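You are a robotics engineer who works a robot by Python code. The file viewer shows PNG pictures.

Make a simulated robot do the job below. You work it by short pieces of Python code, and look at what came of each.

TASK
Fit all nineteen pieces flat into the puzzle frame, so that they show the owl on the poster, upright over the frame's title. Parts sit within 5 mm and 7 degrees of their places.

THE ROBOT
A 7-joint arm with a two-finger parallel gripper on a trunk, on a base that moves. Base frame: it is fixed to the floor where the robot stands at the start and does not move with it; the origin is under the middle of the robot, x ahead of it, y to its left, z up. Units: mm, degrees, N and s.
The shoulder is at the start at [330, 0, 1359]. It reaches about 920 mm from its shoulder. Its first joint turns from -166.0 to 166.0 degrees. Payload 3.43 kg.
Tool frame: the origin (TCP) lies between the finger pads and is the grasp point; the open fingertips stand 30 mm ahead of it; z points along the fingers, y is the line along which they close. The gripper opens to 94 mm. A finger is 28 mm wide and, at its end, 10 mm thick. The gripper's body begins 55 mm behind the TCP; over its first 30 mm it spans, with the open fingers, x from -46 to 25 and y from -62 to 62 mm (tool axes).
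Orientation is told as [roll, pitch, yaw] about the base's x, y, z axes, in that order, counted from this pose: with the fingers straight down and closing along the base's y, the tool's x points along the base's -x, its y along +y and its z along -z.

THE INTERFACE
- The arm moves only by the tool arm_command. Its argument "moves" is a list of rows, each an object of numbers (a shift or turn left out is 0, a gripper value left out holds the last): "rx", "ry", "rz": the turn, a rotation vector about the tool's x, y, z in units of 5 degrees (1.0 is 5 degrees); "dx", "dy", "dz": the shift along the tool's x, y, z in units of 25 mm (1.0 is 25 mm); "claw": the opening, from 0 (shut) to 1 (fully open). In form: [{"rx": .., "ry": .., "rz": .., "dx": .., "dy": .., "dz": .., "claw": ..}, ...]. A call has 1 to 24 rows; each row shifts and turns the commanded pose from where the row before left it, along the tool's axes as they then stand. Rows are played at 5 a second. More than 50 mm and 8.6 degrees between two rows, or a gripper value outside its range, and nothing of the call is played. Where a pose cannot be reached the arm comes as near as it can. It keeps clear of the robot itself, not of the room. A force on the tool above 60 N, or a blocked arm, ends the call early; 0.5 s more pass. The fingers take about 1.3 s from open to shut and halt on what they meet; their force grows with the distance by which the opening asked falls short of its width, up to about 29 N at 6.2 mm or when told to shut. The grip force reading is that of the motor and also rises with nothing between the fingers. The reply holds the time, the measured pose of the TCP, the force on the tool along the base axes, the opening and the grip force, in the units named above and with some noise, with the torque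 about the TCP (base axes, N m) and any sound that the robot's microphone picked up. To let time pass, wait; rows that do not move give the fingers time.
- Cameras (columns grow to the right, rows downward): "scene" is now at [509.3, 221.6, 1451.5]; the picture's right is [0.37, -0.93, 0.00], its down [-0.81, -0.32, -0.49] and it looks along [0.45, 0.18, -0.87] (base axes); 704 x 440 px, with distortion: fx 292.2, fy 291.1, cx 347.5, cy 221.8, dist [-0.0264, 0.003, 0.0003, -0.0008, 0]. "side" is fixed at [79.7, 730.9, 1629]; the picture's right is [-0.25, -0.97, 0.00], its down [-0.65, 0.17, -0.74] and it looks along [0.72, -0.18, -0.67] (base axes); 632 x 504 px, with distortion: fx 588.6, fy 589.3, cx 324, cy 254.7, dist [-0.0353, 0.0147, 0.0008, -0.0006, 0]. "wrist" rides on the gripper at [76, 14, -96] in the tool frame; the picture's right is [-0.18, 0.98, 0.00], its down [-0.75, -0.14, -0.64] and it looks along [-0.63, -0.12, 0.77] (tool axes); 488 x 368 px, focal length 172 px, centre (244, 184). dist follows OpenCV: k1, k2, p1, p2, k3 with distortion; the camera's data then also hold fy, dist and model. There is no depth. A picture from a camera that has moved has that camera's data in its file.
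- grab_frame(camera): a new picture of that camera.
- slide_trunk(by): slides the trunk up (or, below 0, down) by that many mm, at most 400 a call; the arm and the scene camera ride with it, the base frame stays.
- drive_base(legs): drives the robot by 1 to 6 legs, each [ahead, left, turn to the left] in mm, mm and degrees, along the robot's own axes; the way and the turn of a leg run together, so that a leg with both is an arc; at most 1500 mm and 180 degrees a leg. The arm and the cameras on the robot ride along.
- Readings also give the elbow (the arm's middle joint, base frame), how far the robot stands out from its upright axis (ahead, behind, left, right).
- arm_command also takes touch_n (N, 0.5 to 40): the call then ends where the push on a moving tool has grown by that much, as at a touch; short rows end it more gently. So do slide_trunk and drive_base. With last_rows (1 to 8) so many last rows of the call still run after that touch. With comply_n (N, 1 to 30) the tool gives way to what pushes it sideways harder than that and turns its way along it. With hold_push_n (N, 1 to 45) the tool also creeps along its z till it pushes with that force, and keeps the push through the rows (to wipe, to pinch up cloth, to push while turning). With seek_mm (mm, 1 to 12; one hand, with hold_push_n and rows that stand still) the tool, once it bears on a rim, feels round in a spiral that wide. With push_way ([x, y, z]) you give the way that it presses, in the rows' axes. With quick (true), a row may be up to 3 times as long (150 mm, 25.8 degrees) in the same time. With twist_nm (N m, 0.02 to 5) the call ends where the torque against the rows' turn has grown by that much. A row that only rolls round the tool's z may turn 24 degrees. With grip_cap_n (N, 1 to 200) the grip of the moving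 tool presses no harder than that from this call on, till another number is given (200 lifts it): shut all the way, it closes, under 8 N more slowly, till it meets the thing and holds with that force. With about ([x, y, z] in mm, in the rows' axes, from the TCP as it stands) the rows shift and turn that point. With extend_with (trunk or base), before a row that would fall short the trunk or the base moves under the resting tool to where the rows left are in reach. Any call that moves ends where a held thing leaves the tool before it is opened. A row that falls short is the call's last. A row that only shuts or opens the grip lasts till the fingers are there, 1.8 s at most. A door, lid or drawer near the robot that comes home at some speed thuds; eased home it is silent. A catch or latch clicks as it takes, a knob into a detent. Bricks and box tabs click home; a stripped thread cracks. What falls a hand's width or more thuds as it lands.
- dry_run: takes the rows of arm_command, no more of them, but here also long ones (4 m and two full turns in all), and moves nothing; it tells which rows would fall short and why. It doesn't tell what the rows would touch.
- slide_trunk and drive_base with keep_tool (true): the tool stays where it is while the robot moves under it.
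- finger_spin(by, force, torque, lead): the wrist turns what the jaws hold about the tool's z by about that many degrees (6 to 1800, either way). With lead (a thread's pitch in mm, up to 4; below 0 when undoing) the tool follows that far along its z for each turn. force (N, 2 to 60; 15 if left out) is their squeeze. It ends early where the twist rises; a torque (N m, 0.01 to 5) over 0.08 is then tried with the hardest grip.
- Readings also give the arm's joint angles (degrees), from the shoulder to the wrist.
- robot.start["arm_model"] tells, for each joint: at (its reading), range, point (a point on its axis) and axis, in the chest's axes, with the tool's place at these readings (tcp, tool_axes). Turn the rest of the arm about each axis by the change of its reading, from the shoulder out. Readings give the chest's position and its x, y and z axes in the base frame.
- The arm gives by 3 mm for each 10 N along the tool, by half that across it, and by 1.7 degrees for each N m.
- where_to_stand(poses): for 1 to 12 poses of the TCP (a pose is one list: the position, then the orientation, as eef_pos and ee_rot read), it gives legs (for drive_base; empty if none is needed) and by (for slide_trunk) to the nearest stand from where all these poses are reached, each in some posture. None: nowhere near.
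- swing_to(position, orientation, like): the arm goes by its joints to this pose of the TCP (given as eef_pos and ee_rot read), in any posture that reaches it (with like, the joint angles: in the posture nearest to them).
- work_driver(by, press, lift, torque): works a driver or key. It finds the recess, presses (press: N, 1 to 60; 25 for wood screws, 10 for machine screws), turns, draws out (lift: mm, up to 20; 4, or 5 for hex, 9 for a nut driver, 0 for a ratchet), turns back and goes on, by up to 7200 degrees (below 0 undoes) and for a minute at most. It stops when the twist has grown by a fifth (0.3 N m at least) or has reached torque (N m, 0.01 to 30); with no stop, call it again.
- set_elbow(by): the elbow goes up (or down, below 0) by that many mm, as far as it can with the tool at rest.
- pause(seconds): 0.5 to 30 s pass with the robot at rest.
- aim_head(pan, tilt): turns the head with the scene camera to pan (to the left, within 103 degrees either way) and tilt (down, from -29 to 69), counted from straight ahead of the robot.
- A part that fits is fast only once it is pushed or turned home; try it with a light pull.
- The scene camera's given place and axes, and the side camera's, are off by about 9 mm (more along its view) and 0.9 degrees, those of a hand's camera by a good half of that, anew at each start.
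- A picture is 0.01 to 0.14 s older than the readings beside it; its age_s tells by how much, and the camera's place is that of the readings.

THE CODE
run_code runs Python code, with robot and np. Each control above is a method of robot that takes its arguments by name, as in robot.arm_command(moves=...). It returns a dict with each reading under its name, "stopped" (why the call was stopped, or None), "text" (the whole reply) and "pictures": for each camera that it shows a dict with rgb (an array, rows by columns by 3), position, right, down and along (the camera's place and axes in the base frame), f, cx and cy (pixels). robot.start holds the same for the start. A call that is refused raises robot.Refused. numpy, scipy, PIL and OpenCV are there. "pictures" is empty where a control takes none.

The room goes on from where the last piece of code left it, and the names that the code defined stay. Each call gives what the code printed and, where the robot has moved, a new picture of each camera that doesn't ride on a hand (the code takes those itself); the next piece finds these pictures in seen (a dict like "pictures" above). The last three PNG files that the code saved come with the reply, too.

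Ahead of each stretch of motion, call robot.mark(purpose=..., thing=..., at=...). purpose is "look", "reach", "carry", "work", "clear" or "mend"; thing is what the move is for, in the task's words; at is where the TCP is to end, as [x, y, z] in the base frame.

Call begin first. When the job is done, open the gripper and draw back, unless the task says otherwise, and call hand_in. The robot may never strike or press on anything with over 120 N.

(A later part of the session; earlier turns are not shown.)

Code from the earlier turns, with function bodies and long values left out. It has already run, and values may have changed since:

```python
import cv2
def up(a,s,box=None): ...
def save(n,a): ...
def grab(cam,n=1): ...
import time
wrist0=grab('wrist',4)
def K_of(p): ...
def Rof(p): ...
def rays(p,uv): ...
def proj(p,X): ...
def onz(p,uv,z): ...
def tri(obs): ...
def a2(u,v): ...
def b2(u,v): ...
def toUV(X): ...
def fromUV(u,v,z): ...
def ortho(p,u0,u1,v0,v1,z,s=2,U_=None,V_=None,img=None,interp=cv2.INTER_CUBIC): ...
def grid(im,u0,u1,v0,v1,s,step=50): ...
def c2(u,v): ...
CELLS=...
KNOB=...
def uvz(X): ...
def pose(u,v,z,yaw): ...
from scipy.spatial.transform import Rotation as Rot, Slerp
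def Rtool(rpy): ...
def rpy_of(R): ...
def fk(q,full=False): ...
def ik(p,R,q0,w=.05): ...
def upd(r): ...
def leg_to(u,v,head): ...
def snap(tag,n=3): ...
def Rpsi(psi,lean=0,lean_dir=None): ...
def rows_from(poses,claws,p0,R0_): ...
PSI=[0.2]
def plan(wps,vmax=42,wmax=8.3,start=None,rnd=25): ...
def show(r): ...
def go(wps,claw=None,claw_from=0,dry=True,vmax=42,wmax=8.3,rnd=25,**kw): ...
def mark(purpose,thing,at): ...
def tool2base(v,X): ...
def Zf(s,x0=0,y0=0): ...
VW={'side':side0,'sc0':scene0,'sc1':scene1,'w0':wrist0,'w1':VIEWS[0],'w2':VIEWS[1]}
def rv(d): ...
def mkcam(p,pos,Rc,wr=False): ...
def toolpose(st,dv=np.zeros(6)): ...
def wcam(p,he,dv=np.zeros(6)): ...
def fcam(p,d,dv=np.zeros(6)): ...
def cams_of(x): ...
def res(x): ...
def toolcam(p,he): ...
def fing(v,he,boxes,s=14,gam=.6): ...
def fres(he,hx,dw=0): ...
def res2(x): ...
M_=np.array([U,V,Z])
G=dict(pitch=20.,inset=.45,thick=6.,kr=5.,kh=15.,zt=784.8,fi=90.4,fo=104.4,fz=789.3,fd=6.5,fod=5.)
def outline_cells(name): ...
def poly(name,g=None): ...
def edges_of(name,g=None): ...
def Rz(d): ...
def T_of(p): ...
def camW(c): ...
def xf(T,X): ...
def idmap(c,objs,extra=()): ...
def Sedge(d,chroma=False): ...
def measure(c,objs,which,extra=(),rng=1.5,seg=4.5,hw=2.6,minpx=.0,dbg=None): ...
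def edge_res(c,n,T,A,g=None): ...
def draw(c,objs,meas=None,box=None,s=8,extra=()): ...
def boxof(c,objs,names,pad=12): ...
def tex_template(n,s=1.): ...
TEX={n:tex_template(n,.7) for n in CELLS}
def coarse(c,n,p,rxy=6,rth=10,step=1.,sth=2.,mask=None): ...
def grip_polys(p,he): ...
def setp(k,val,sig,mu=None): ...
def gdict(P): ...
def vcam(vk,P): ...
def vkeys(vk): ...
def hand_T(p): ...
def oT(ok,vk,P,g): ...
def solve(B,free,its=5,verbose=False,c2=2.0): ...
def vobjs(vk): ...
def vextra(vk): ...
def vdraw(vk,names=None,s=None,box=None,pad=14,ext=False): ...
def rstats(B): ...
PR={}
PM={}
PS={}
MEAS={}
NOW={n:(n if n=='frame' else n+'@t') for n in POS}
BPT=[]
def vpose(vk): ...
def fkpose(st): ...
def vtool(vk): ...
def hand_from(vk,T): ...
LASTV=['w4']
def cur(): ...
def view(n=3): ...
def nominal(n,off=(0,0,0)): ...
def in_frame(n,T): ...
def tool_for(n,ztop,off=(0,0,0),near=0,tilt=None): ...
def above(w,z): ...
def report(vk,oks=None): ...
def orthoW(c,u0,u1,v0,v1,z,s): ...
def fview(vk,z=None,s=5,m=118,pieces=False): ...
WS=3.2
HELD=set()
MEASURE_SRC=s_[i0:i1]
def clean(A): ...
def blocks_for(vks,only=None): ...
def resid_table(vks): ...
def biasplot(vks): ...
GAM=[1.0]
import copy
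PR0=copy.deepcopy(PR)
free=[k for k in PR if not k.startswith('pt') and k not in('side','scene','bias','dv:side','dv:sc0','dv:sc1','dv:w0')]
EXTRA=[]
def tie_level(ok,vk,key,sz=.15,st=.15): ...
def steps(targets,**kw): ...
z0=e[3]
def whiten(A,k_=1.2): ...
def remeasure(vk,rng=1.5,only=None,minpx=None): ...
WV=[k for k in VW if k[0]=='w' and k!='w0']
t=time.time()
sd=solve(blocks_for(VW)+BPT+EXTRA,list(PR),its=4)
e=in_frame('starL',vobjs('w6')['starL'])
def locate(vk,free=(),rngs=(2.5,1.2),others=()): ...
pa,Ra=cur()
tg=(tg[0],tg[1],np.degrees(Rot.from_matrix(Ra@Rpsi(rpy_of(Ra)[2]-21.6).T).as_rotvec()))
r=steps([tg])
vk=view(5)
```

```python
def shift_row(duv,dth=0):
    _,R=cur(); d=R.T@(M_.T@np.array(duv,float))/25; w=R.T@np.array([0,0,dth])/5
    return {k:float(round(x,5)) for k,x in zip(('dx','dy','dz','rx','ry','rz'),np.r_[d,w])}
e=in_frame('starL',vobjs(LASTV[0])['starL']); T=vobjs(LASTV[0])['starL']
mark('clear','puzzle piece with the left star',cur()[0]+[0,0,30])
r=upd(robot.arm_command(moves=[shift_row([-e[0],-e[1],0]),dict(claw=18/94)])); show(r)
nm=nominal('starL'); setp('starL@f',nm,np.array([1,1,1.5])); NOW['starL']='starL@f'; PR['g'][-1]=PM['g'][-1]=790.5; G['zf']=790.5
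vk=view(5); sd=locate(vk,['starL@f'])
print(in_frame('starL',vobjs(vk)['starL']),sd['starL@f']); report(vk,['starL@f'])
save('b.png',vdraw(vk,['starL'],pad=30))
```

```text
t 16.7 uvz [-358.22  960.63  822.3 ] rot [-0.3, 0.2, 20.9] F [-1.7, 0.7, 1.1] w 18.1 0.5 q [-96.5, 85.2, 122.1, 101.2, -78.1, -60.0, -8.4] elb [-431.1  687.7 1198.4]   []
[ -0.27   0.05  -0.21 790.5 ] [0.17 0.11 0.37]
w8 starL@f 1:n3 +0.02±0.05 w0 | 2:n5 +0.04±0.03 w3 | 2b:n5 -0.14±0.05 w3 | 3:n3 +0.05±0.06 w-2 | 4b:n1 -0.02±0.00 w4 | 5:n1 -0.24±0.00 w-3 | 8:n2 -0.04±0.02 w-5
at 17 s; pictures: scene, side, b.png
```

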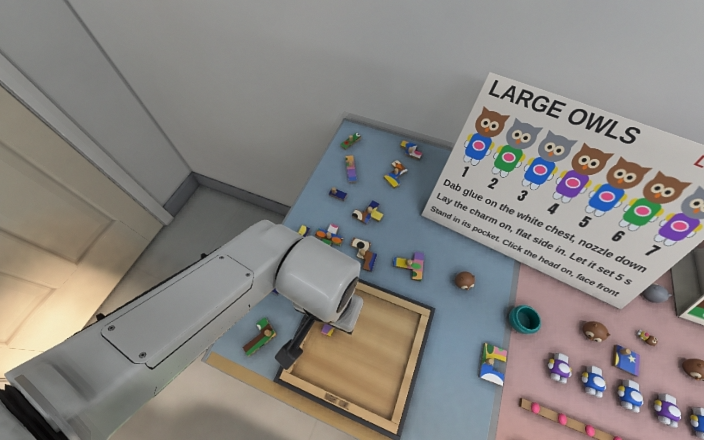

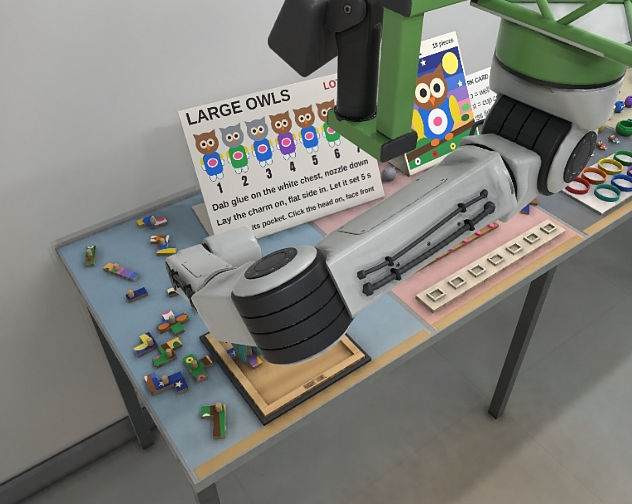

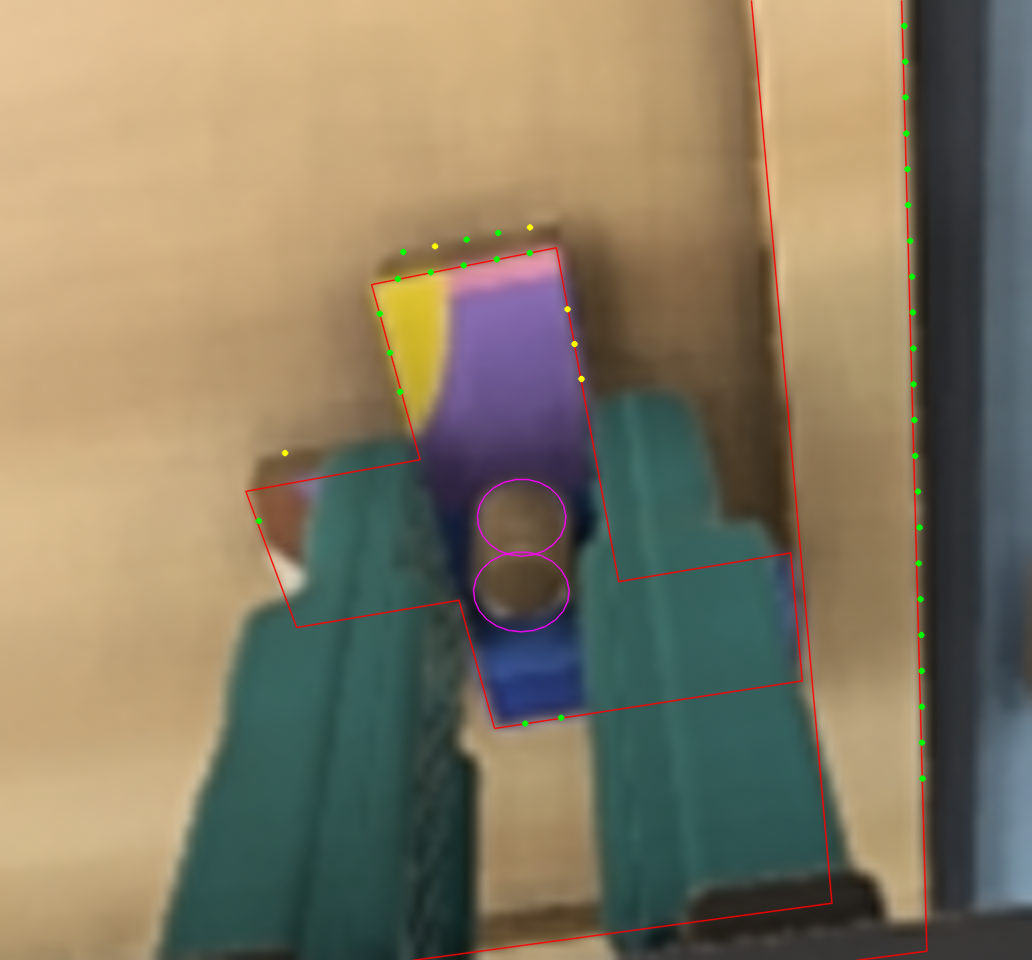

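```python
G['kh']=14.
def vis_score(n,th):
    p=dict(wrist0,st=dict(gripper_width=8.8)); c=toolcam(p,PR['he']); m=np.zeros((368,488),np.uint8)
    for e in grip_polys(p,PR['he']): cv2.fillPoly(m,[np.int32(e)],1)
    m=cv2.dilate(m,cv2.getStructuringElement(cv2.MORPH_ELLIPSE,(7,7)))
    T=hand_T([0,0,33,th,0,0]); a,b,_=edges_of(n); H=np.diag([1.,1,.25])
    for j in range(len(a)):
        d=b[j]-a[j]; L=np.linalg.norm(d); nn=np.array([d[1],-d[0]])/L; ts=np.arange(3,L-2,3.5)/L; X=a[j]+ts[:,None]*d
        q=np.int32(proj(c,xf(T,np.c_[X,0*ts]))+.5); X=X[m[q[:,1],q[:,0]]==0]
        if not len(X): continue
        J=np.c_[np.tile(nn,(len(X),1)),np.radians(1)*(X[:,0]*nn[1]-X[:,1]*nn[0])]
        H+=J.T@np.linalg.inv(np.eye(len(X))*.17**2+.14**2)@J
    Cv=np.linalg.inv(H); out=0
    for x,y in a:
        J=np.array([[1,0,-y*np.radians(1)],[0,1,x*np.radians(1)]]); out=max(out,np.sqrt(np.linalg.eigvalsh(J@Cv@J.T)[-1]))
    return out
PS_=np.arange(-180,180,15)
VS={n:np.array([vis_score(n,-p) for p in PS_]) for n in CELLS}
print('psi_p ',' '.join(f'{p:4d}' for p in PS_))
for n in CELLS: print(f'{n:6s}',' '.join(f'{int(100*x):4d}' for x in VS[n]),' rot',(PR[n+'@t'][2].round() if n+'@t' in PR else None))
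```

```text
psi_p  -180 -165 -150 -135 -120 -105  -90  -75  -60  -45  -30  -15    0   15   30   45   60   75   90  105  120  135  150  165
red      17   19   17   21   57   65   74   66   58   47   45   18   17   19   17   21   57   65   74   66   58   47   45   18  rot -114.0
branch   28   22   22   44  104  180   54   54   60   65   21   18   17   17   15   14   15   15   15   15   16   18   21   22  rot -119.0
feet     18   18   18   20   28   19   18   18   18   20   28   19   18   18   18   20   28   19   18   18   18   20   28   19  rot -1.0
flow     17   17   17   19   27   28   28   29   32   38   45   18   17   19   17   21   57   42   34   29   27   27   28   18  rot -90.0
leaf     33   26   26   27   28   19   17   16   13   14   17   17   18   26   32   38   51   46   41   91   20   27   51   52  rot -91.0
T        15   18   21   22   23   24   24   75   24   23   23   22   20   20   14   14   17   16   16   16   16   15   15   14  rot 11.0
strip    28   26   25   23   23   16   16   15   12   14   16   90   90   90   76   61   15   14   13   15   15   17   25   26  rot -150.0
U        16   14   15   16   17   17   17   28   27   26   26   17   18   19   18   19   28   28   29   29   18   17   17   16  rot -88.0
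beak     20   19   17   15   16   15   17   34   34   30   30   21   20   19   17   15   16   15   17   34   34   30   30   21  rot 58.0
chest    20   53   59   64   77   42   34   27   18   17   17   14   14   16   17   19   25   25   28   24   29   49   51   28  rot 175.0
starL    16   17   18   20   25   18   17   16   17   18   20   16   18   35   33   32   33   22   22   21   17   16   18   16  rot 67.0
stars    17   19   20   23   34   34   34   33   17   15   16   15   17   19   20   23   34   34   34   33   17   15   16   15  rot 174.0
dom      25   53   24  109  146  147  145  146  147  147  125  109   29   30   34   36   43   41   47   45   37   30   29   27  rot -2.0
L        17   19   20   24   65   75   84   75   19   19   19   18   16   16   17   19   29   29   29   28   27   26   26   17  rot 40.0
eyeL     21   20   16   14   15   14   16   19   21   23   30   30   35   29   17   16   16   17   18   31   31   33   34   24  rot -87.0
eyeR     35   35   18   16   20   18   17   17   17   19   29   21   19   17   16   16   18   16   17   20   21   24   33   34  rot -10.0
moon     40   40   44   48   57   29   24   21   19   19   20   20   20   20   23   27   38   34   31   66   32  141  146  141  rot -89.0
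sq       40   36   22   22   22   20   19   17   17   16   16   17   17   17   18   19   20   20   21   54   32  141  169  141  rot 85.0
P        17   16   15   17   21   21   21   21   23   25   26   17   17   19   20   24   65   42   34   27   18   17   18   17  rot None
at 17 s; pictures: none, as the robot has not moved
```

```python
src3=r'''
def plan(wps,vmax=42,wmax=8.3,start=None,rnd=25,zw=2.0):
    p0,Rc=cur() if start is None else start
    rp=rpy_of(Rc); psi0=rp[2]-21.6; psi0+=360*np.round((PSI[0]-psi0)/360)
    t0=np.degrees(Rot.from_matrix(Rc@Rpsi(psi0).T).as_rotvec())
    S=np.array([np.r_[p0,psi0,t0]]+[np.r_[w[0],w[1],(w[2] if len(w)>2 else np.zeros(3))] for w in wps],float)
    pts=[S[0]]
    for i in range(1,len(S)-1):
        a,b,c=S[i-1],S[i],S[i+1]
        la=max(np.linalg.norm((b-a)[:3]),1e-6); lc=max(np.linalg.norm((c-b)[:3]),1e-6)
        A=b+(a-b)*min(.45,rnd/la); C=b+(c-b)*min(.45,rnd/lc)
        for t in np.linspace(0,1,12): pts.append((1-t)**2*A+2*t*(1-t)*b+t*t*C)
    pts.append(S[-1]); pts=np.array(pts)
    pts=np.concatenate([np.linspace(a,b,6)[:-1] for a,b in zip(pts[:-1],pts[1:])]+[pts[-1:]])
    d=np.diff(pts,axis=0); w_=np.where(pts[1:,2]<885,zw,1.1)
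    cost=np.maximum(np.linalg.norm(np.c_[d[:,:2],d[:,2]*w_],axis=1)/vmax,np.linalg.norm(d[:,3:],axis=1)/wmax)
    s=np.r_[0,np.cumsum(cost+1e-9)]; L=s[-1]; n=1
    while True:
        w=np.ones(n)
        if n>=3: w[0]=.6; w[-1]=.4
        if n>=6: w[-2]=.8
        if w.sum()>=L: break
        n+=1
    ss=np.cumsum(w)/w.sum()*L
    Q=np.stack([np.interp(ss,s,pts[:,k]) for k in range(7)],1)
    return [(q[:3],rv(q[4:])@Rpsi(q[3])) for q in Q],(p0,Rc),S[-1][3]
def check(rows):
    big=[]; p,R=np.zeros(3),np.eye(3); P=[]
    for r in rows:
        p=p+R@np.array([r.get(k,0) for k in('dx','dy','dz')])*25; R=R@rv(np.array([r.get(k,0) for k in('rx','ry','rz')])*5); P.append((p,R))
    if len(P)>24: P=P[1::2]+P[-1:]
    d=robot.dry_run(moves=rows_from(P,[None]*len(P),np.zeros(3),np.eye(3)))
    if 'every row is in reach' not in d['text']: raise RuntimeError(d['text'])
def go(wps,claw=None,claw_from=0,dry=True,vmax=44,wmax=8.4,rnd=22,tail=(),**kw):
    poses,(p0,Rc),psi=plan(wps,vmax,wmax,rnd=rnd)
    cl=[(claw if (claw is not None and i>=min(claw_from,len(poses)-1)) else None) for i in range(len(poses))]
    rows=rows_from(poses,cl,p0,Rc)
    if dry: check(rows)
    rows+=list(tail)
    chunks=[rows] if len(rows)<=24 else ([rows[:len(rows)-24],rows[-24:]] if len(rows)<=27 else [rows[:-4][i:i+24] for i in range(0,len(rows)-4,24)][:-1]+[rows[24*((len(rows)-5)//24):]])
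    chunks=[c[i:i+24] for c in chunks for i in range(0,len(c),24)]
    for ch in chunks:
        r=upd(robot.arm_command(moves=ch,**kw))
        if r['stopped']: break
    PSI[0]=psi
    print(len(rows),'rows',end=' '); show(r); return r
ZT=870
def gripmask(vk):
    m=np.zeros((368,488),np.uint8)
    for e in vextra(vk): cv2.fillPoly(m,[np.int32(e)],1)
    return m
def reach(n,psi_p,wrap=0,opening=24,close=True,via=(),tilt=(0,0,0),dz=33.3):
    u,v,th=PR[n+'@t']; psi=psi_p+th+wrap; tilt=np.array(tilt,float)
    R=rv(tilt)@Rpsi(psi); tgt=fromUV(u,v,G['zt']+3.3)-R[:,2]*(dz-3.3)
    mark('reach','puzzle piece: '+LABEL[n],tgt); p0,_=cur()
    top=tgt-R[:,2]*(ZT-tgt[2])
    r=go([(np.r_[p0[:2],ZT],PSI[0])]+list(via)+[(top,psi,tilt),(tgt,psi,tilt)],claw=opening/94,claw_from=2,tail=[dict(claw=0)] if close else [])
    return r
def held(n,rxy=2.5):
    vk=view(5); kt=n+'@t'; kh=n+'@h'; h=hand_from(vk,oT(kt,vk,PR,G)); h0=h.copy(); h[1]=-.25
    setp(kh,h,np.array([2,.35,1.5,2.5,.5,.5])); NOW[n]=kh; VW[vk]['inst']=list(NOW.values())
    c=vcam(vk,PR); R,t=oT(kh,vk,PR,G); t[2]=G['zt']
    e,p=coarse(c,n,np.r_[t,np.degrees(np.arctan2(R[1,0],R[0,0]))],rxy=rxy,rth=4,step=.5,sth=1,mask=gripmask(vk))
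    hh=hand_from(vk,T_of(p)); 
    tie_level(kh,vk,'zt',.15,.25); oth=[o for o in NOW.values() if o.endswith('@t')]
    best=None; PRs=copy.deepcopy(PR)
    for init in (h,hh):
        PR.update(copy.deepcopy(PRs)); PR[kh]=init.copy()
        for rng in(2.5,1.6,1.2):
            remeasure(vk,rng); seen_=[o for o in oth if o in MEAS[vk]]
            B=blocks_for([vk])+blocks_for([k for k in VW if k[0]=='w' and k!=vk],only=seen_)+[b for b in EXTRA if b[2][0]==vk]
            sd=solve(B,['dv:'+vk,kh]+seen_,its=4)
        A=MEAS[vk].get(kh,np.zeros((0,13))); rr=edge_res(vcam(vk,PR),n,oT(kh,vk,PR,G),A) if len(A) else np.zeros(0)
        sc=np.exp(-.5*(rr/.3)**2).sum()
        if best is None or sc>best[0]+.5: best=(sc,copy.deepcopy(PR),copy.deepcopy(MEAS[vk]),sd)
    PR.update(best[1]); MEAS[vk]=best[2]; sd=best[3]; HV[n]=[vk]
    print(vk,'expected',hand_from(vk,oT(kt,vk,PR,G)),'coarse',hh[:4],'\nin hand',PR[kh],'sd',sd[kh],'dv',PR['dv:'+vk]); report(vk,[kh])
    return vk
HV={}
def placed(): return [n for n,o in NOW.items() if '@f' in o]
def frame_poly(n,off):
    r,c=KNOB[n]; return (poly(n)@Rz(off[2])[:2,:2].T+[(c-4)*20+off[0],(4-r)*20+off[1]])
def offs(n): return in_frame(n,oT(NOW[n],LASTV[0],PR,G))
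def contacts(n):
    C_=[]; r0,c0=KNOB[n]; own={c:m for m in CELLS for c in CELLS[m]}; pl=placed()
    for r,c in CELLS[n]:
        for dr,dc in((0,1),(0,-1),(1,0),(-1,0)):
            m=own.get((r+dr,c+dc),'frame')
            if m==n or (m!='frame' and m not in pl): continue
            nn=np.array([dc,-dr],float); tt=np.array([-nn[1],nn[0]]); ctr=np.array([(c-4)*20.,(4-r)*20.])+nn*10
            for s in(-9,9):
                P=ctr+tt*s
                if m=='frame': gap=G['inset']+.55
                else:
                    o=offs(m); rm,cm=KNOB[m]; d=P-[(cm-4)*20,(4-rm)*20]; gap=2*G['inset']+nn@(o[:2]+np.radians(o[2])*np.array([-d[1],d[0]]))
                d=P-[(c0-4)*20,(4-r0)*20]; C_.append((gap,np.r_[nn,np.radians(1)*(d[0]*nn[1]-d[1]*nn[0])],m))
    return C_
def clear(n,off):
    out={}
    for g,a,m in contacts(n): out[m]=min(out.get(m,9),round(g-a@np.array(off[:3]),2))
    return out
from scipy.optimize import minimize
def best_off(n,reg=.02):
    C_=contacts(n)
    if not C_: return np.zeros(3)
    g=np.array([c[0] for c in C_]); A=np.array([c[1] for c in C_])
    return minimize(lambda x:np.exp(-(g-A@x)/.35).sum()/8+reg*(x[0]**2+x[1]**2+2*x[2]**2),np.zeros(3),method='BFGS').x
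def frame_fix(vk,n=None,rngs=(2.5,1.5,1.2)):
    for rng in rngs:
        remeasure(vk,rng); seen_=[o for o in MEAS[vk] if o!='frame' and '@h' not in o]
        hk=[NOW[n]] if n and '@h' in NOW[n] else []
        old=[k for k in VW if k[0]=='w' and k!=vk]
        if rng>2: B=blocks_for([vk]); free=['dv:'+vk]
        else: B=blocks_for([vk])+blocks_for(old,only=seen_+hk)+[b for b in EXTRA if b[2][1] in hk]; free=['dv:'+vk]+seen_+hk
        sd=solve(B,free,its=4)
    return sd
def status(n,vk,sd=None):
    e=in_frame(n,vobjs(vk)[n]); print(vk,n,'off',e,'clear',clear(n,e),'tool',vpose(vk)[1],'dv',PR['dv:'+vk],'sd',sd['dv:'+vk] if sd else '')
    if '@h' in NOW[n]: print('   hand',PR[NOW[n]])
    return e
def carry(n,psi_p,via=(),hover=11.,z0=None,tilt=None):
    o=best_off(n); tg=tool_for(n,G['zf']+hover,o,psi_p,tilt); mark('carry','puzzle piece: '+LABEL[n],tool_for(n,G['zf'],(0,0,0),psi_p,tilt)[0]); p0,_=cur()
    print('aim',o,clear(n,o))
    go(([(np.r_[p0[:2],ZT],PSI[0])] if z0 is None else z0)+list(via)+[above(tg,ZT),tg])
    vk=view(5); sd=frame_fix(vk,n); status(n,vk,sd); return vk
def rel_rows(n,path):
    # path: list of (off, ztop); the tool's tilt is left as it is
    vk=LASTV[0]; e=in_frame(n,vobjs(vk)[n]); p0,Rc=cur(); piv=M_.T@vobjs(vk)[n][1]; poses=[]
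    for o,z in path:
        dR=Rz(o[2]-e[2]); d=M_.T@Rz(PR['frame'][2])@np.array([o[0]-e[0],o[1]-e[1],z-e[3]])
        poses.append((piv+d+dR@(p0-piv),dR@Rc))
    return rows_from(poses,[None]*len(poses),p0,Rc)
def nudge(n,path,**kw):
    r=upd(robot.arm_command(moves=rel_rows(n,path),**kw)); show(r)
    vk=view(5); sd=frame_fix(vk,n); status(n,vk,sd); return r
def insert(n,o=None,end=.6):
    o=best_off(n) if o is None else o; z=offs(n)[3]; zf=G['zf']; zs=[min(z,zf+10.2),zf+9,zf+7.8,zf+6.6,zf+5.2,zf+3.4,zf+1.8,zf+end]
    zs=[zs[0]]+[q for q in zs[1:] if q<zs[0]-.3]
    print('aim',o,clear(n,o)); return nudge(n,[(o,q) for q in zs],touch_n=3)
def release(n,o=None,opening=18,dz=None):
    e=offs(n); o=best_off(n,.35) if o is None else np.array(o,float)
    rows=rel_rows(n,[(o,G['zf']+.15 if dz is None else e[3]+dz)])
    print('final aim',o,clear(n,o)); mark('clear','puzzle piece: '+LABEL[n],np.r_[cur()[0][:2],ZT])
    r=upd(robot.arm_command(moves=rows+[dict(claw=opening/94)])); show(r)
    setp(n+'@f',nominal(n,o),np.array([.5,.5,.6])); NOW[n]=n+'@f'
    vk=view(5); sd=frame_fix(vk,n); status(n,vk,sd); return vk
def bundle(last=None):
    vks=list(VW); sd=solve(blocks_for(vks)+BPT+EXTRA,list(PR),its=3); print('g',PR['g'],'he',PR['he'],'frame',PR['frame']); return sd
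LABEL=dict(red='red flower',branch='left end of the branch',feet='feet',flow='yellow flower',leaf='bottom right corner',T='right wing',strip='left edge strip',U='left of the belly',beak='beak',chest='chest',starL='left star',stars='top left corner',dom='top edge',L='top edge and left ear',eyeL='left eye',eyeR='right eye',moon='moon',sq='right star',P='right cheek')
'''
open('est3.py','w').write(src3); exec(src3)
PS['g'][-1]=.5
reach('eyeL',45); vk=held('eyeL')
save('a.png',vdraw(vk,s=3)); save('b.png',vdraw(vk,['eyeL']))
```

```text
11 rows t 20.0 uvz [-354.48 1104.02  819.7 ] rot [-0.1, -0.4, -20.7] F [1.0, 0.4, -0.2] w 9.2 28.9 q [-78.4, 76.6, 110.5, 78.8, -80.2, -67.6, 37.8] elb [-407.5  806.5 1156. ]   []
w9 expected [  0.4    0.07  34.21 -44.73  -0.26   0.02] coarse [ -2.07  -0.42  34.44 -41.7 ] 
in hand [ -1.19  -0.25  34.21 -44.79  -0.29   0.11] sd [0.2  0.21 0.19 0.45 0.22 0.22] dv [-0.6   1.17 -0.21  0.13  0.11  0.04]
w9 eyeL@h 1:n2 +0.22±0.03 w3 | 2:n1 +0.07±0.00 w3 | 4:n2 -0.18±0.05 w4 | 5:n1 +0.15±0.00 w1 | 6:n2 -0.11±0.03 w-4 | 9:n5 +0.07±0.11 w-4
at 20 s; pictures: scene, side, a.png, b.png
```

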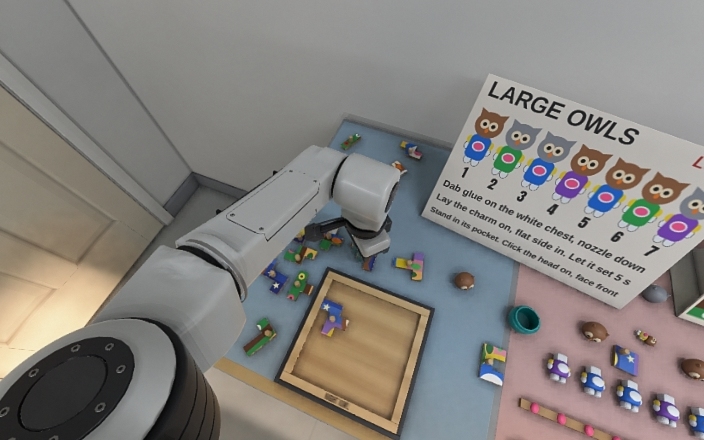

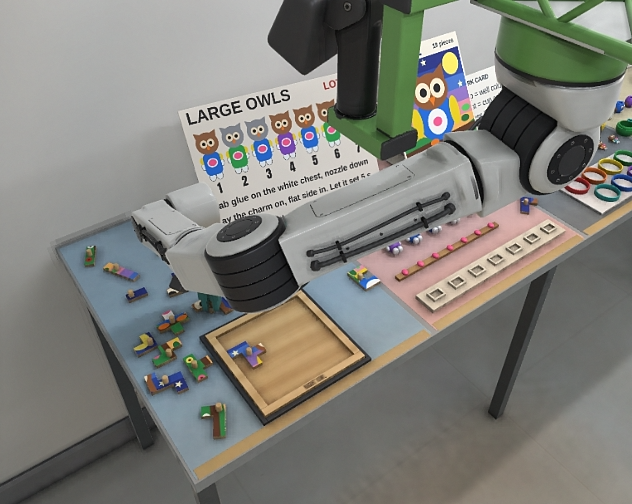

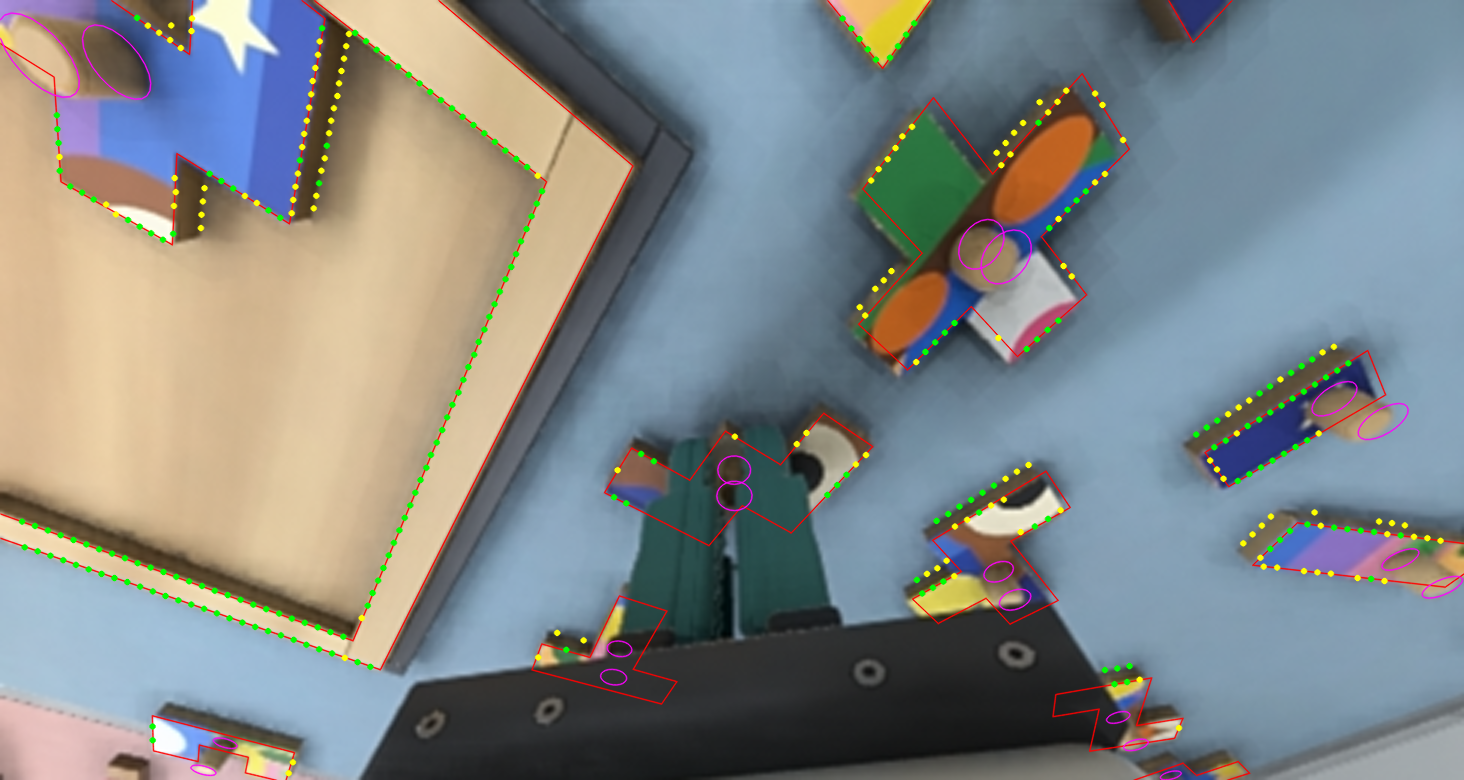

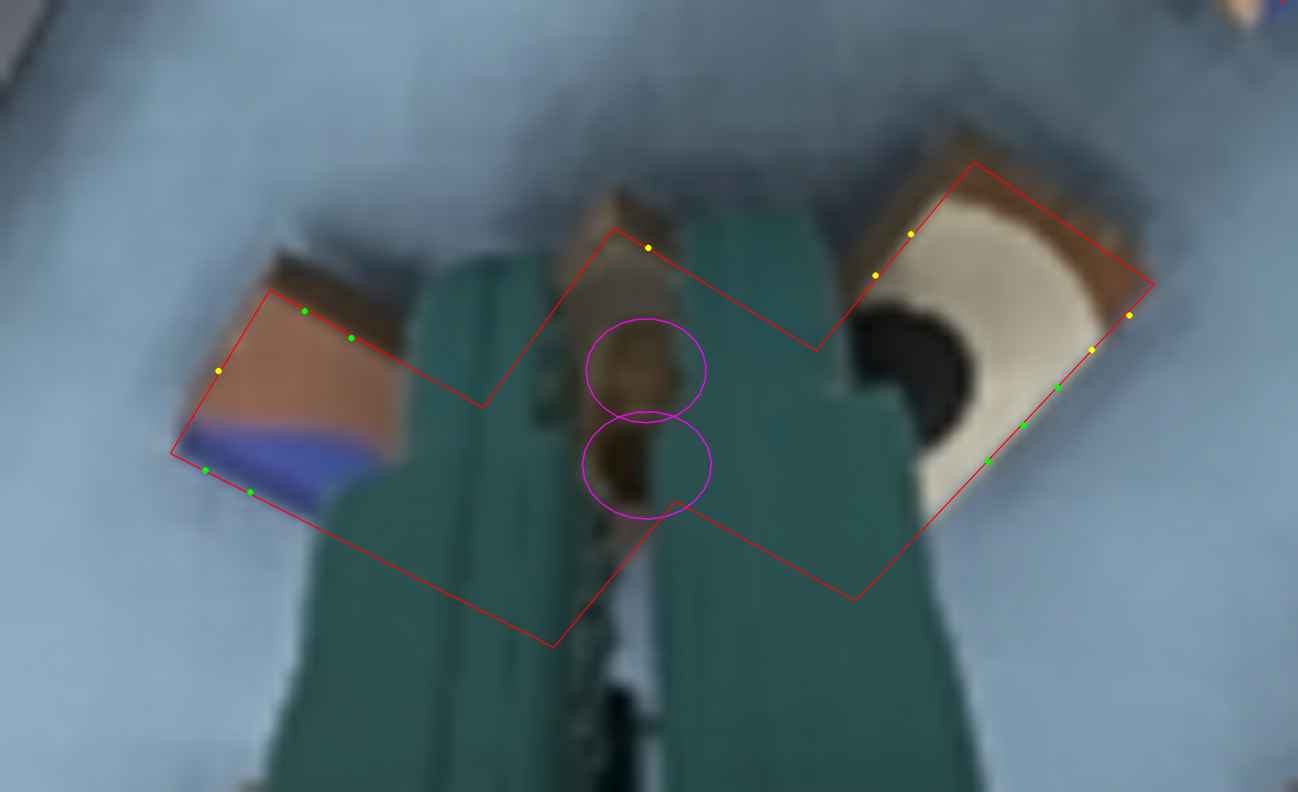

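```python
def visible_frac(vk,n):
    c=vcam(vk,PR); T=vobjs(vk)[n]; X=xf(T,np.c_[TEX[n][0],np.zeros(len(TEX[n][0]))])
    if ((X-c['position'])@c['along']).min()<30: return 0,0
    q=np.int32(proj(c,X)+.5); ok=(q[:,0]>=0)&(q[:,0]<488)&(q[:,1]>=0)&(q[:,1]<368); m=gripmask(vk)
    ok[ok]=m[q[ok,1],q[ok,0]]==0
    return ok.mean(),np.linalg.norm(T[1]-c['position'])
ACQ=set()
def acquire(vk,force=()):
    for n,o in NOW.items():
        if not o.endswith('@t') or (n in ACQ and n not in force): continue
        fr,dist=visible_frac(vk,n)
        if fr<.6 or dist>260: continue
        u,v,th=PM[o]; c=vcam(vk,PR); m=gripmask(vk); m[:2]=m[-2:]=1; m[:,:2]=m[:,-2:]=1
        e,p=coarse(c,n,np.array([u,v,G['zt'],th]),rxy=4,rth=4,step=.5,sth=1,mask=m); PR[o]=p[[0,1,3]]
        for rng in(3.,2.,1.3):
            remeasure(vk,rng,only=[o]); solve(blocks_for([vk],only=[o]),[o],its=4)
        for k in VW:
            if k[0]=='w' and k not in('w0',vk) and o in VW[k]['inst']: remeasure(k,1.3,only=[o])
        print('acquired',n,round(fr,2),round(dist),PR[o],PR[o]-PM[o],len(MEAS[vk].get(o,[]))); ACQ.add(n)
ACQ.update(['U','stars','flow','branch'])
acquire('w9'); remeasure('w9',1.3); sd=bundle(); print(PR['eyeL@h'],offs('starL'),sd['starL@f'])
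save('a.png',vdraw('w9',s=3))
vk=carry('eyeL',45); report(vk,['frame','eyeL@h','starL@f'])
save('b.png',vdraw(vk,s=3)); save('c.png',vdraw(vk,['eyeL'],pad=25))
```

```text
acquired dom 1.0 224 [-470.62 1224.48   -2.93] [ 1.63  0.73 -1.43] 38
acquired eyeR 0.89 208 [-375.54 1205.56   -9.75] [ 1.96 -0.44 -0.25] 33
acquired feet 1.0 150 [-434.63 1114.33   -1.1 ] [ 2.12 -0.67 -0.1 ] 65
g [ 20.     0.58   7.67 785.49  90.77 103.81 790.37   7.     5.   790.56] he [ 3.37  0.42 -7.05  0.04 -0.1   0.36] frame [-298.1   939.24   -0.  ]
[ -0.87  -0.22  33.8  -44.77  -0.31   0.16] [ -0.22   0.07  -0.23 790.56] [0.29 0.33 0.11]
aim [ 0.2  -0.    0.03] {'starL': np.float64(1.54)}
15 rows t 23.4 uvz [-295.13  978.99  834.6 ] rot [0.2, -0.2, 66.4] F [0.4, -0.5, -0.7] w 9.2 28.6 q [-96.5, 75.8, 113.4, 108.7, -67.9, -73.4, -63.2] elb [-419.7  691.6 1147.8]   []
w10 eyeL off [  1.81   0.08   0.19 800.91] clear {'starL': np.float64(3.16)} tool [ 0.21 -0.24 66.55] dv [-0.57  0.32  0.11  0.04 -0.    0.15] sd [0.06 0.07 0.06 0.03 0.02 0.02]
   hand [ -0.83  -0.18  33.8  -44.75  -0.29   0.18]
w10 eyeL@h 0:n3 -0.04±0.18 w2 | 1:n2 +0.35±0.07 w3 | 2:n1 +0.35±0.00 w3 | 4:n1 -0.08±0.00 w4 | 5:n2 +0.02±0.01 w1 | 6:n2 -0.09±0.05 w-5 | 9:n1 +0.08±0.00 w-4
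w10 starL@f 1:n5 -0.06±0.03 w-5 | 2:n2 -0.21±0.33 w1 | 3:n3 +0.29±0.03 w4 | 3b:n4 -0.07±0.08 w4 | 4:n2 -0.20±0.38 w2 | 6:n1 -0.04±0.00 w-3 | 7:n3 -0.01±0.02 w4 | 7b:n2 -0.65±0.25 w4 | 8:n5 -0.01±0.07 w-3
w10 frame 0:n18 +0.24±0.08 w4 | 1:n27 +0.25±0.11 w3 | 2:n20 +0.07±0.11 w6 | 3:n39 +0.26±0.13 w5 | 4:n18 -0.06±0.03 w-6 | 5:n32 +0.06±0.07 w-3 | 6:n22 +0.25±0.06 w-3 | 7:n43 +0.37±0.05 w-4
at 23 s; pictures: scene, side, a.png, b.png, c.png
```

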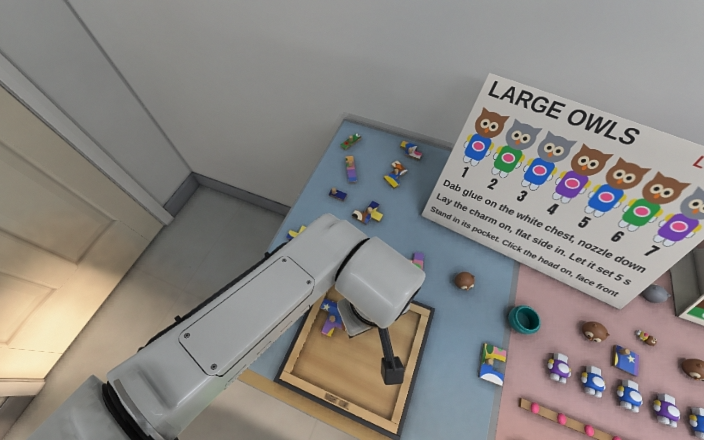

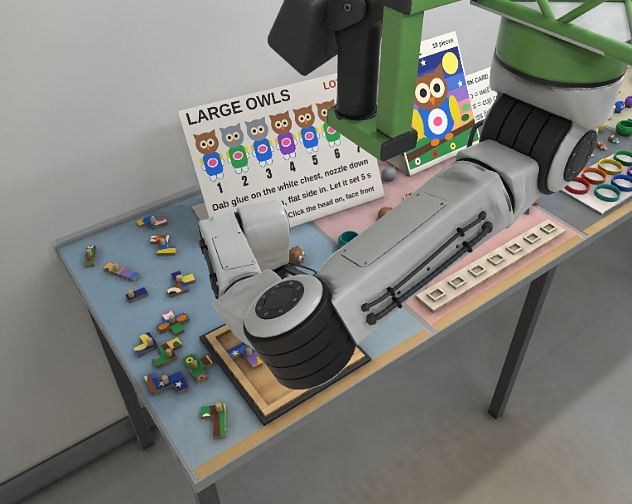

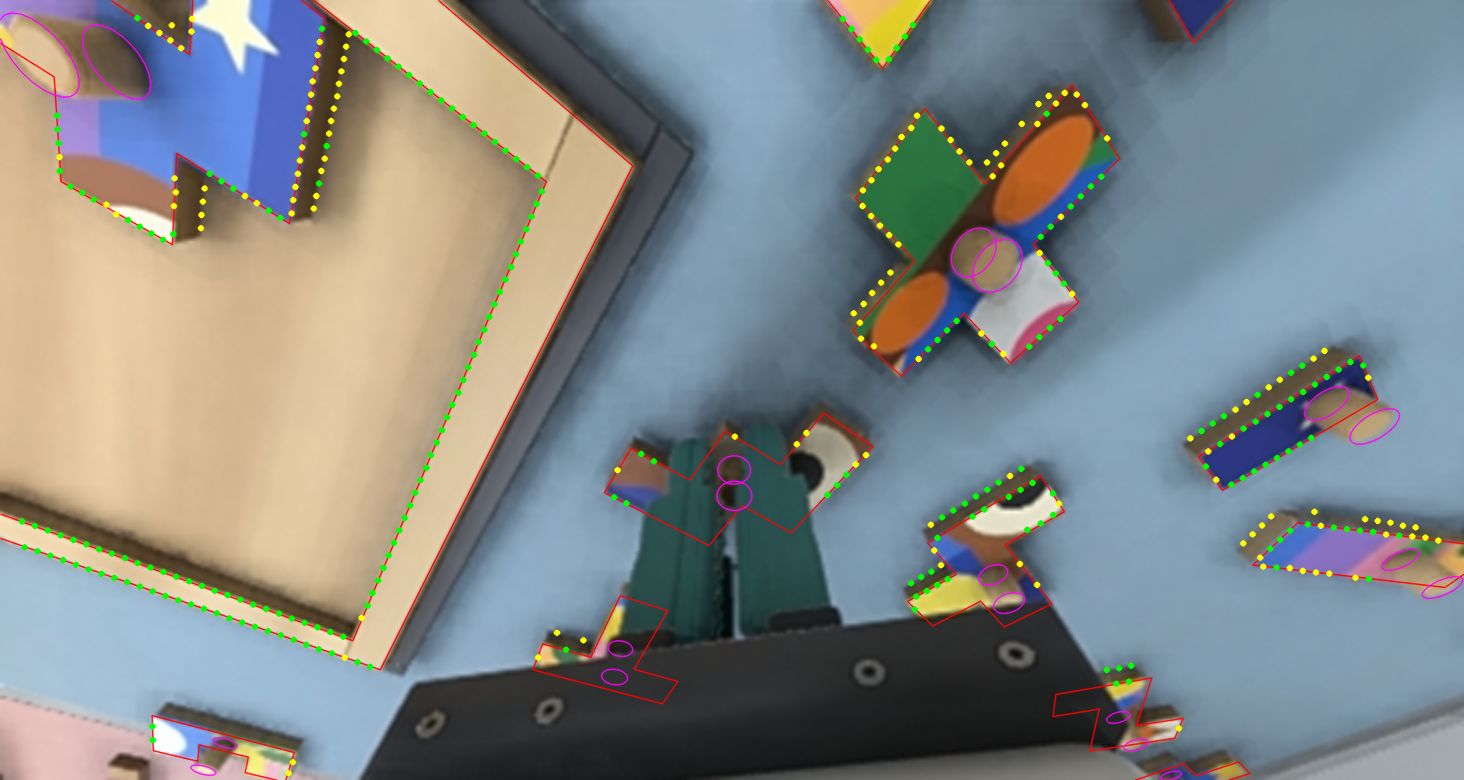

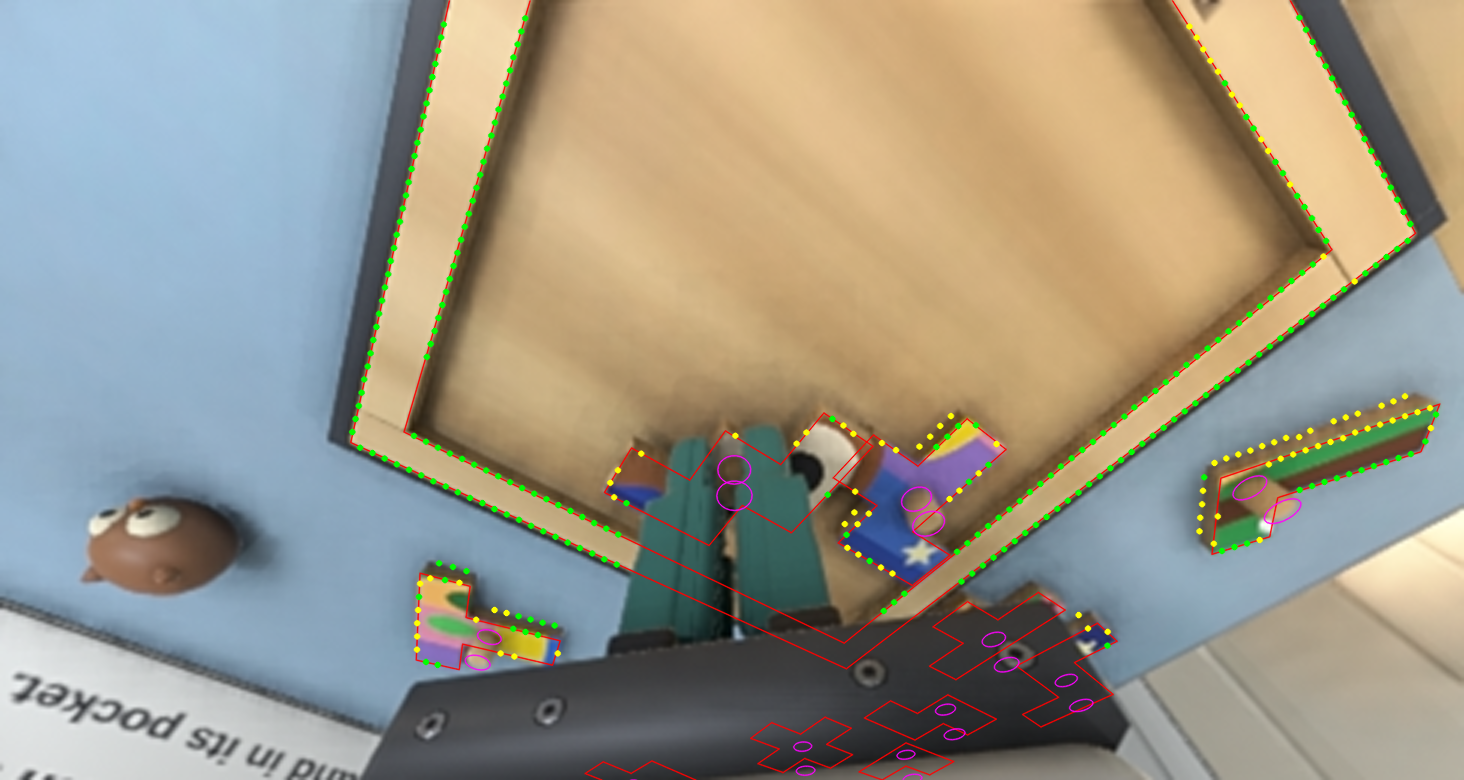

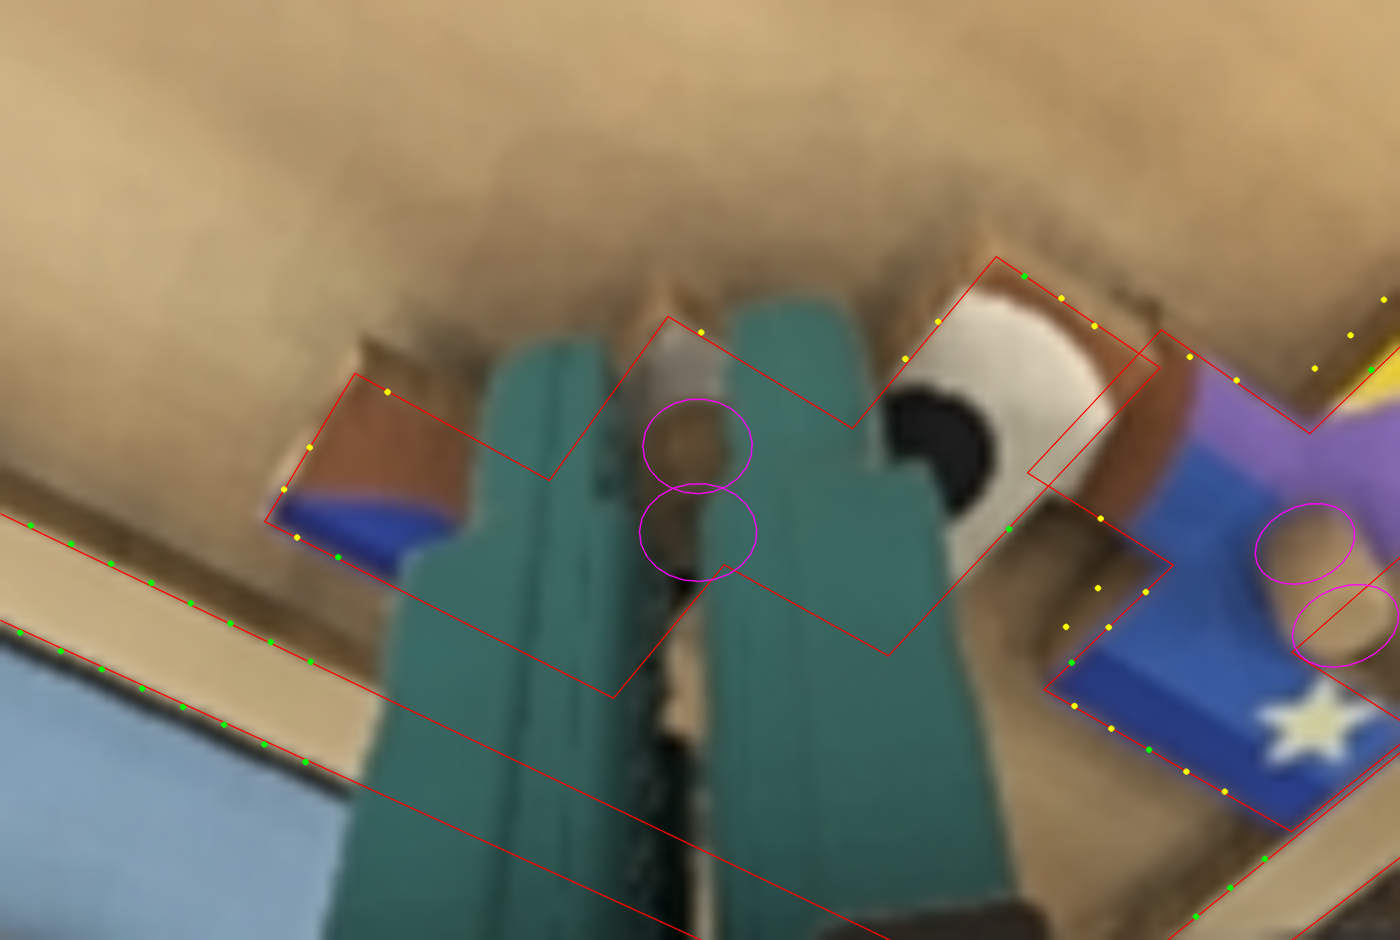

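```python
sd=bundle(); status('eyeL',LASTV[0]); r=insert('eyeL')
```

```text
g [ 20.     0.58   7.67 785.5   90.73 103.8  790.4    7.     5.   790.51] he [ 3.37  0.41 -7.03  0.03 -0.1   0.35] frame [-298.06  939.3    -0.01]
w10 eyeL off [  1.83   0.05   0.19 800.94] clear {'starL': np.float64(3.15)} tool [ 0.22 -0.23 66.53] dv [-0.51  0.3   0.11  0.03  0.    0.13] sd 
   hand [ -0.82  -0.18  33.77 -44.75  -0.3    0.19]
aim [ 0.21 -0.    0.04] {'starL': np.float64(1.51)}
t 25.5 uvz [-297.3   977.59  824.3 ] rot [0.2, -0.2, 66.4] F [-0.1, 0.6, -0.5] w 9.2 29.1 q [-96.5, 75.0, 114.1, 107.6, -67.1, -72.8, -62.5] elb [-418.8  692.8 1140.5]   []
w11 eyeL off [ -0.19  -0.23   0.05 791.37] clear {'starL': np.float64(1.1)} tool [ 0.21 -0.24 66.49] dv [ 0.56  0.56  0.86  0.04 -0.01  0.09] sd [0.05 0.06 0.05 0.03 0.02 0.02]
   hand [ -0.84  -0.2   33.79 -44.85  -0.27   0.21]
at 26 s; pictures: scene, side
```

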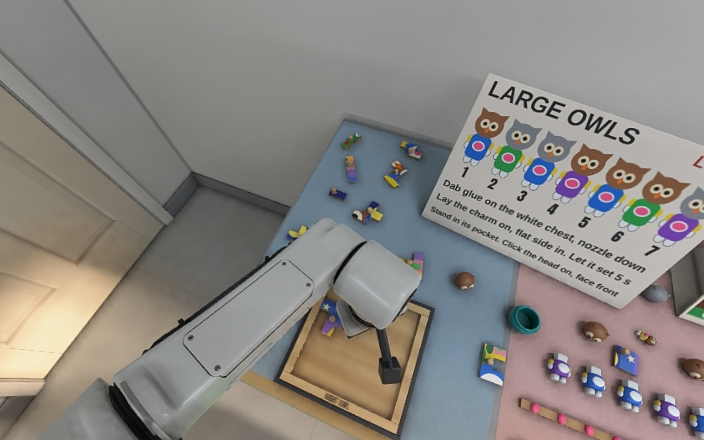

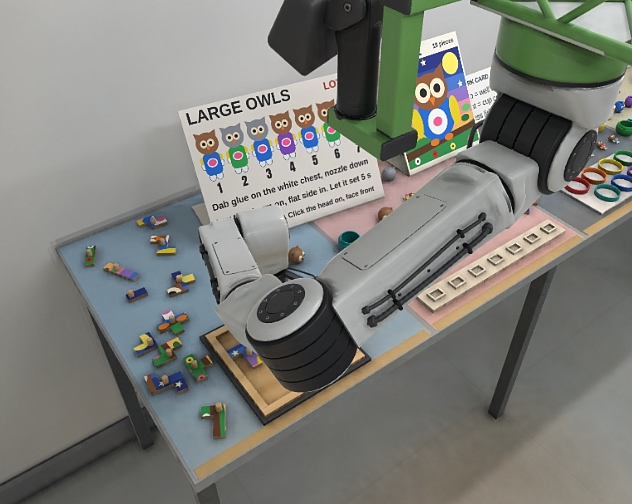

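```python
vk=release('eyeL',o=(0,0,0)); save('a.png',vdraw(vk,['eyeL'],pad=25))
reach('U',120); vk=held('U'); acquire(vk)
save('b.png',vdraw(vk,s=3)); save('c.png',vdraw(vk,['U']))
```

```text
final aim [0. 0. 0.] {'starL': np.float64(1.28)}
t 26.4 uvz [-297.03  978.56  825.1 ] rot [0.2, -0.2, 66.4] F [-0.9, 0.4, -0.1] w 18.3 0.1 q [-96.4, 74.9, 114.1, 107.6, -67.1, -72.8, -62.7] elb [-417.5  693.5 1138.3]   []
w12 eyeL off [  0.61   0.21  -0.47 790.51] clear {'starL': np.float64(1.71)} tool [ 0.18 -0.2  66.47] dv [ 0.47 -0.19 -0.91 -0.01 -0.02  0.07] sd [0.05 0.06 0.05 0.03 0.02 0.02]
12 rows t 29.7 uvz [-76.85 994.64 819.8 ] rot [-0.2, 0.1, 53.5] F [0.1, 0.5, -0.2] w 9.5 28.9 q [-70.2, 66.1, 114.1, 119.4, -57.3, -82.7, -88.1] elb [-363.1  841.6 1085.5]   []
w13 expected [   0.57   -0.08   33.98 -120.21    0.07    0.02] coarse [   0.79   -2.37   34.31 -122.24] 
in hand [   0.52   -0.23   33.95 -120.29    0.1     0.01] sd [0.17 0.12 0.33 0.17 0.22 0.21] dv [ 0.99  0.61 -0.32  0.14  0.13 -0.03]
w13 U@h 0:n2 +0.11±0.11 w-2 | 1:n10 +0.06±0.09 w3 | 2:n3 -0.32±0.25 w-0 | 3:n5 +0.04±0.07 w-4 | 5:n2 +0.02±0.06 w4 | 6:n3 +0.05±0.03 w-0 | 7:n1 +0.14±0.00 w-5
at 30 s; pictures: scene, side, a.png, b.png, c.png
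```

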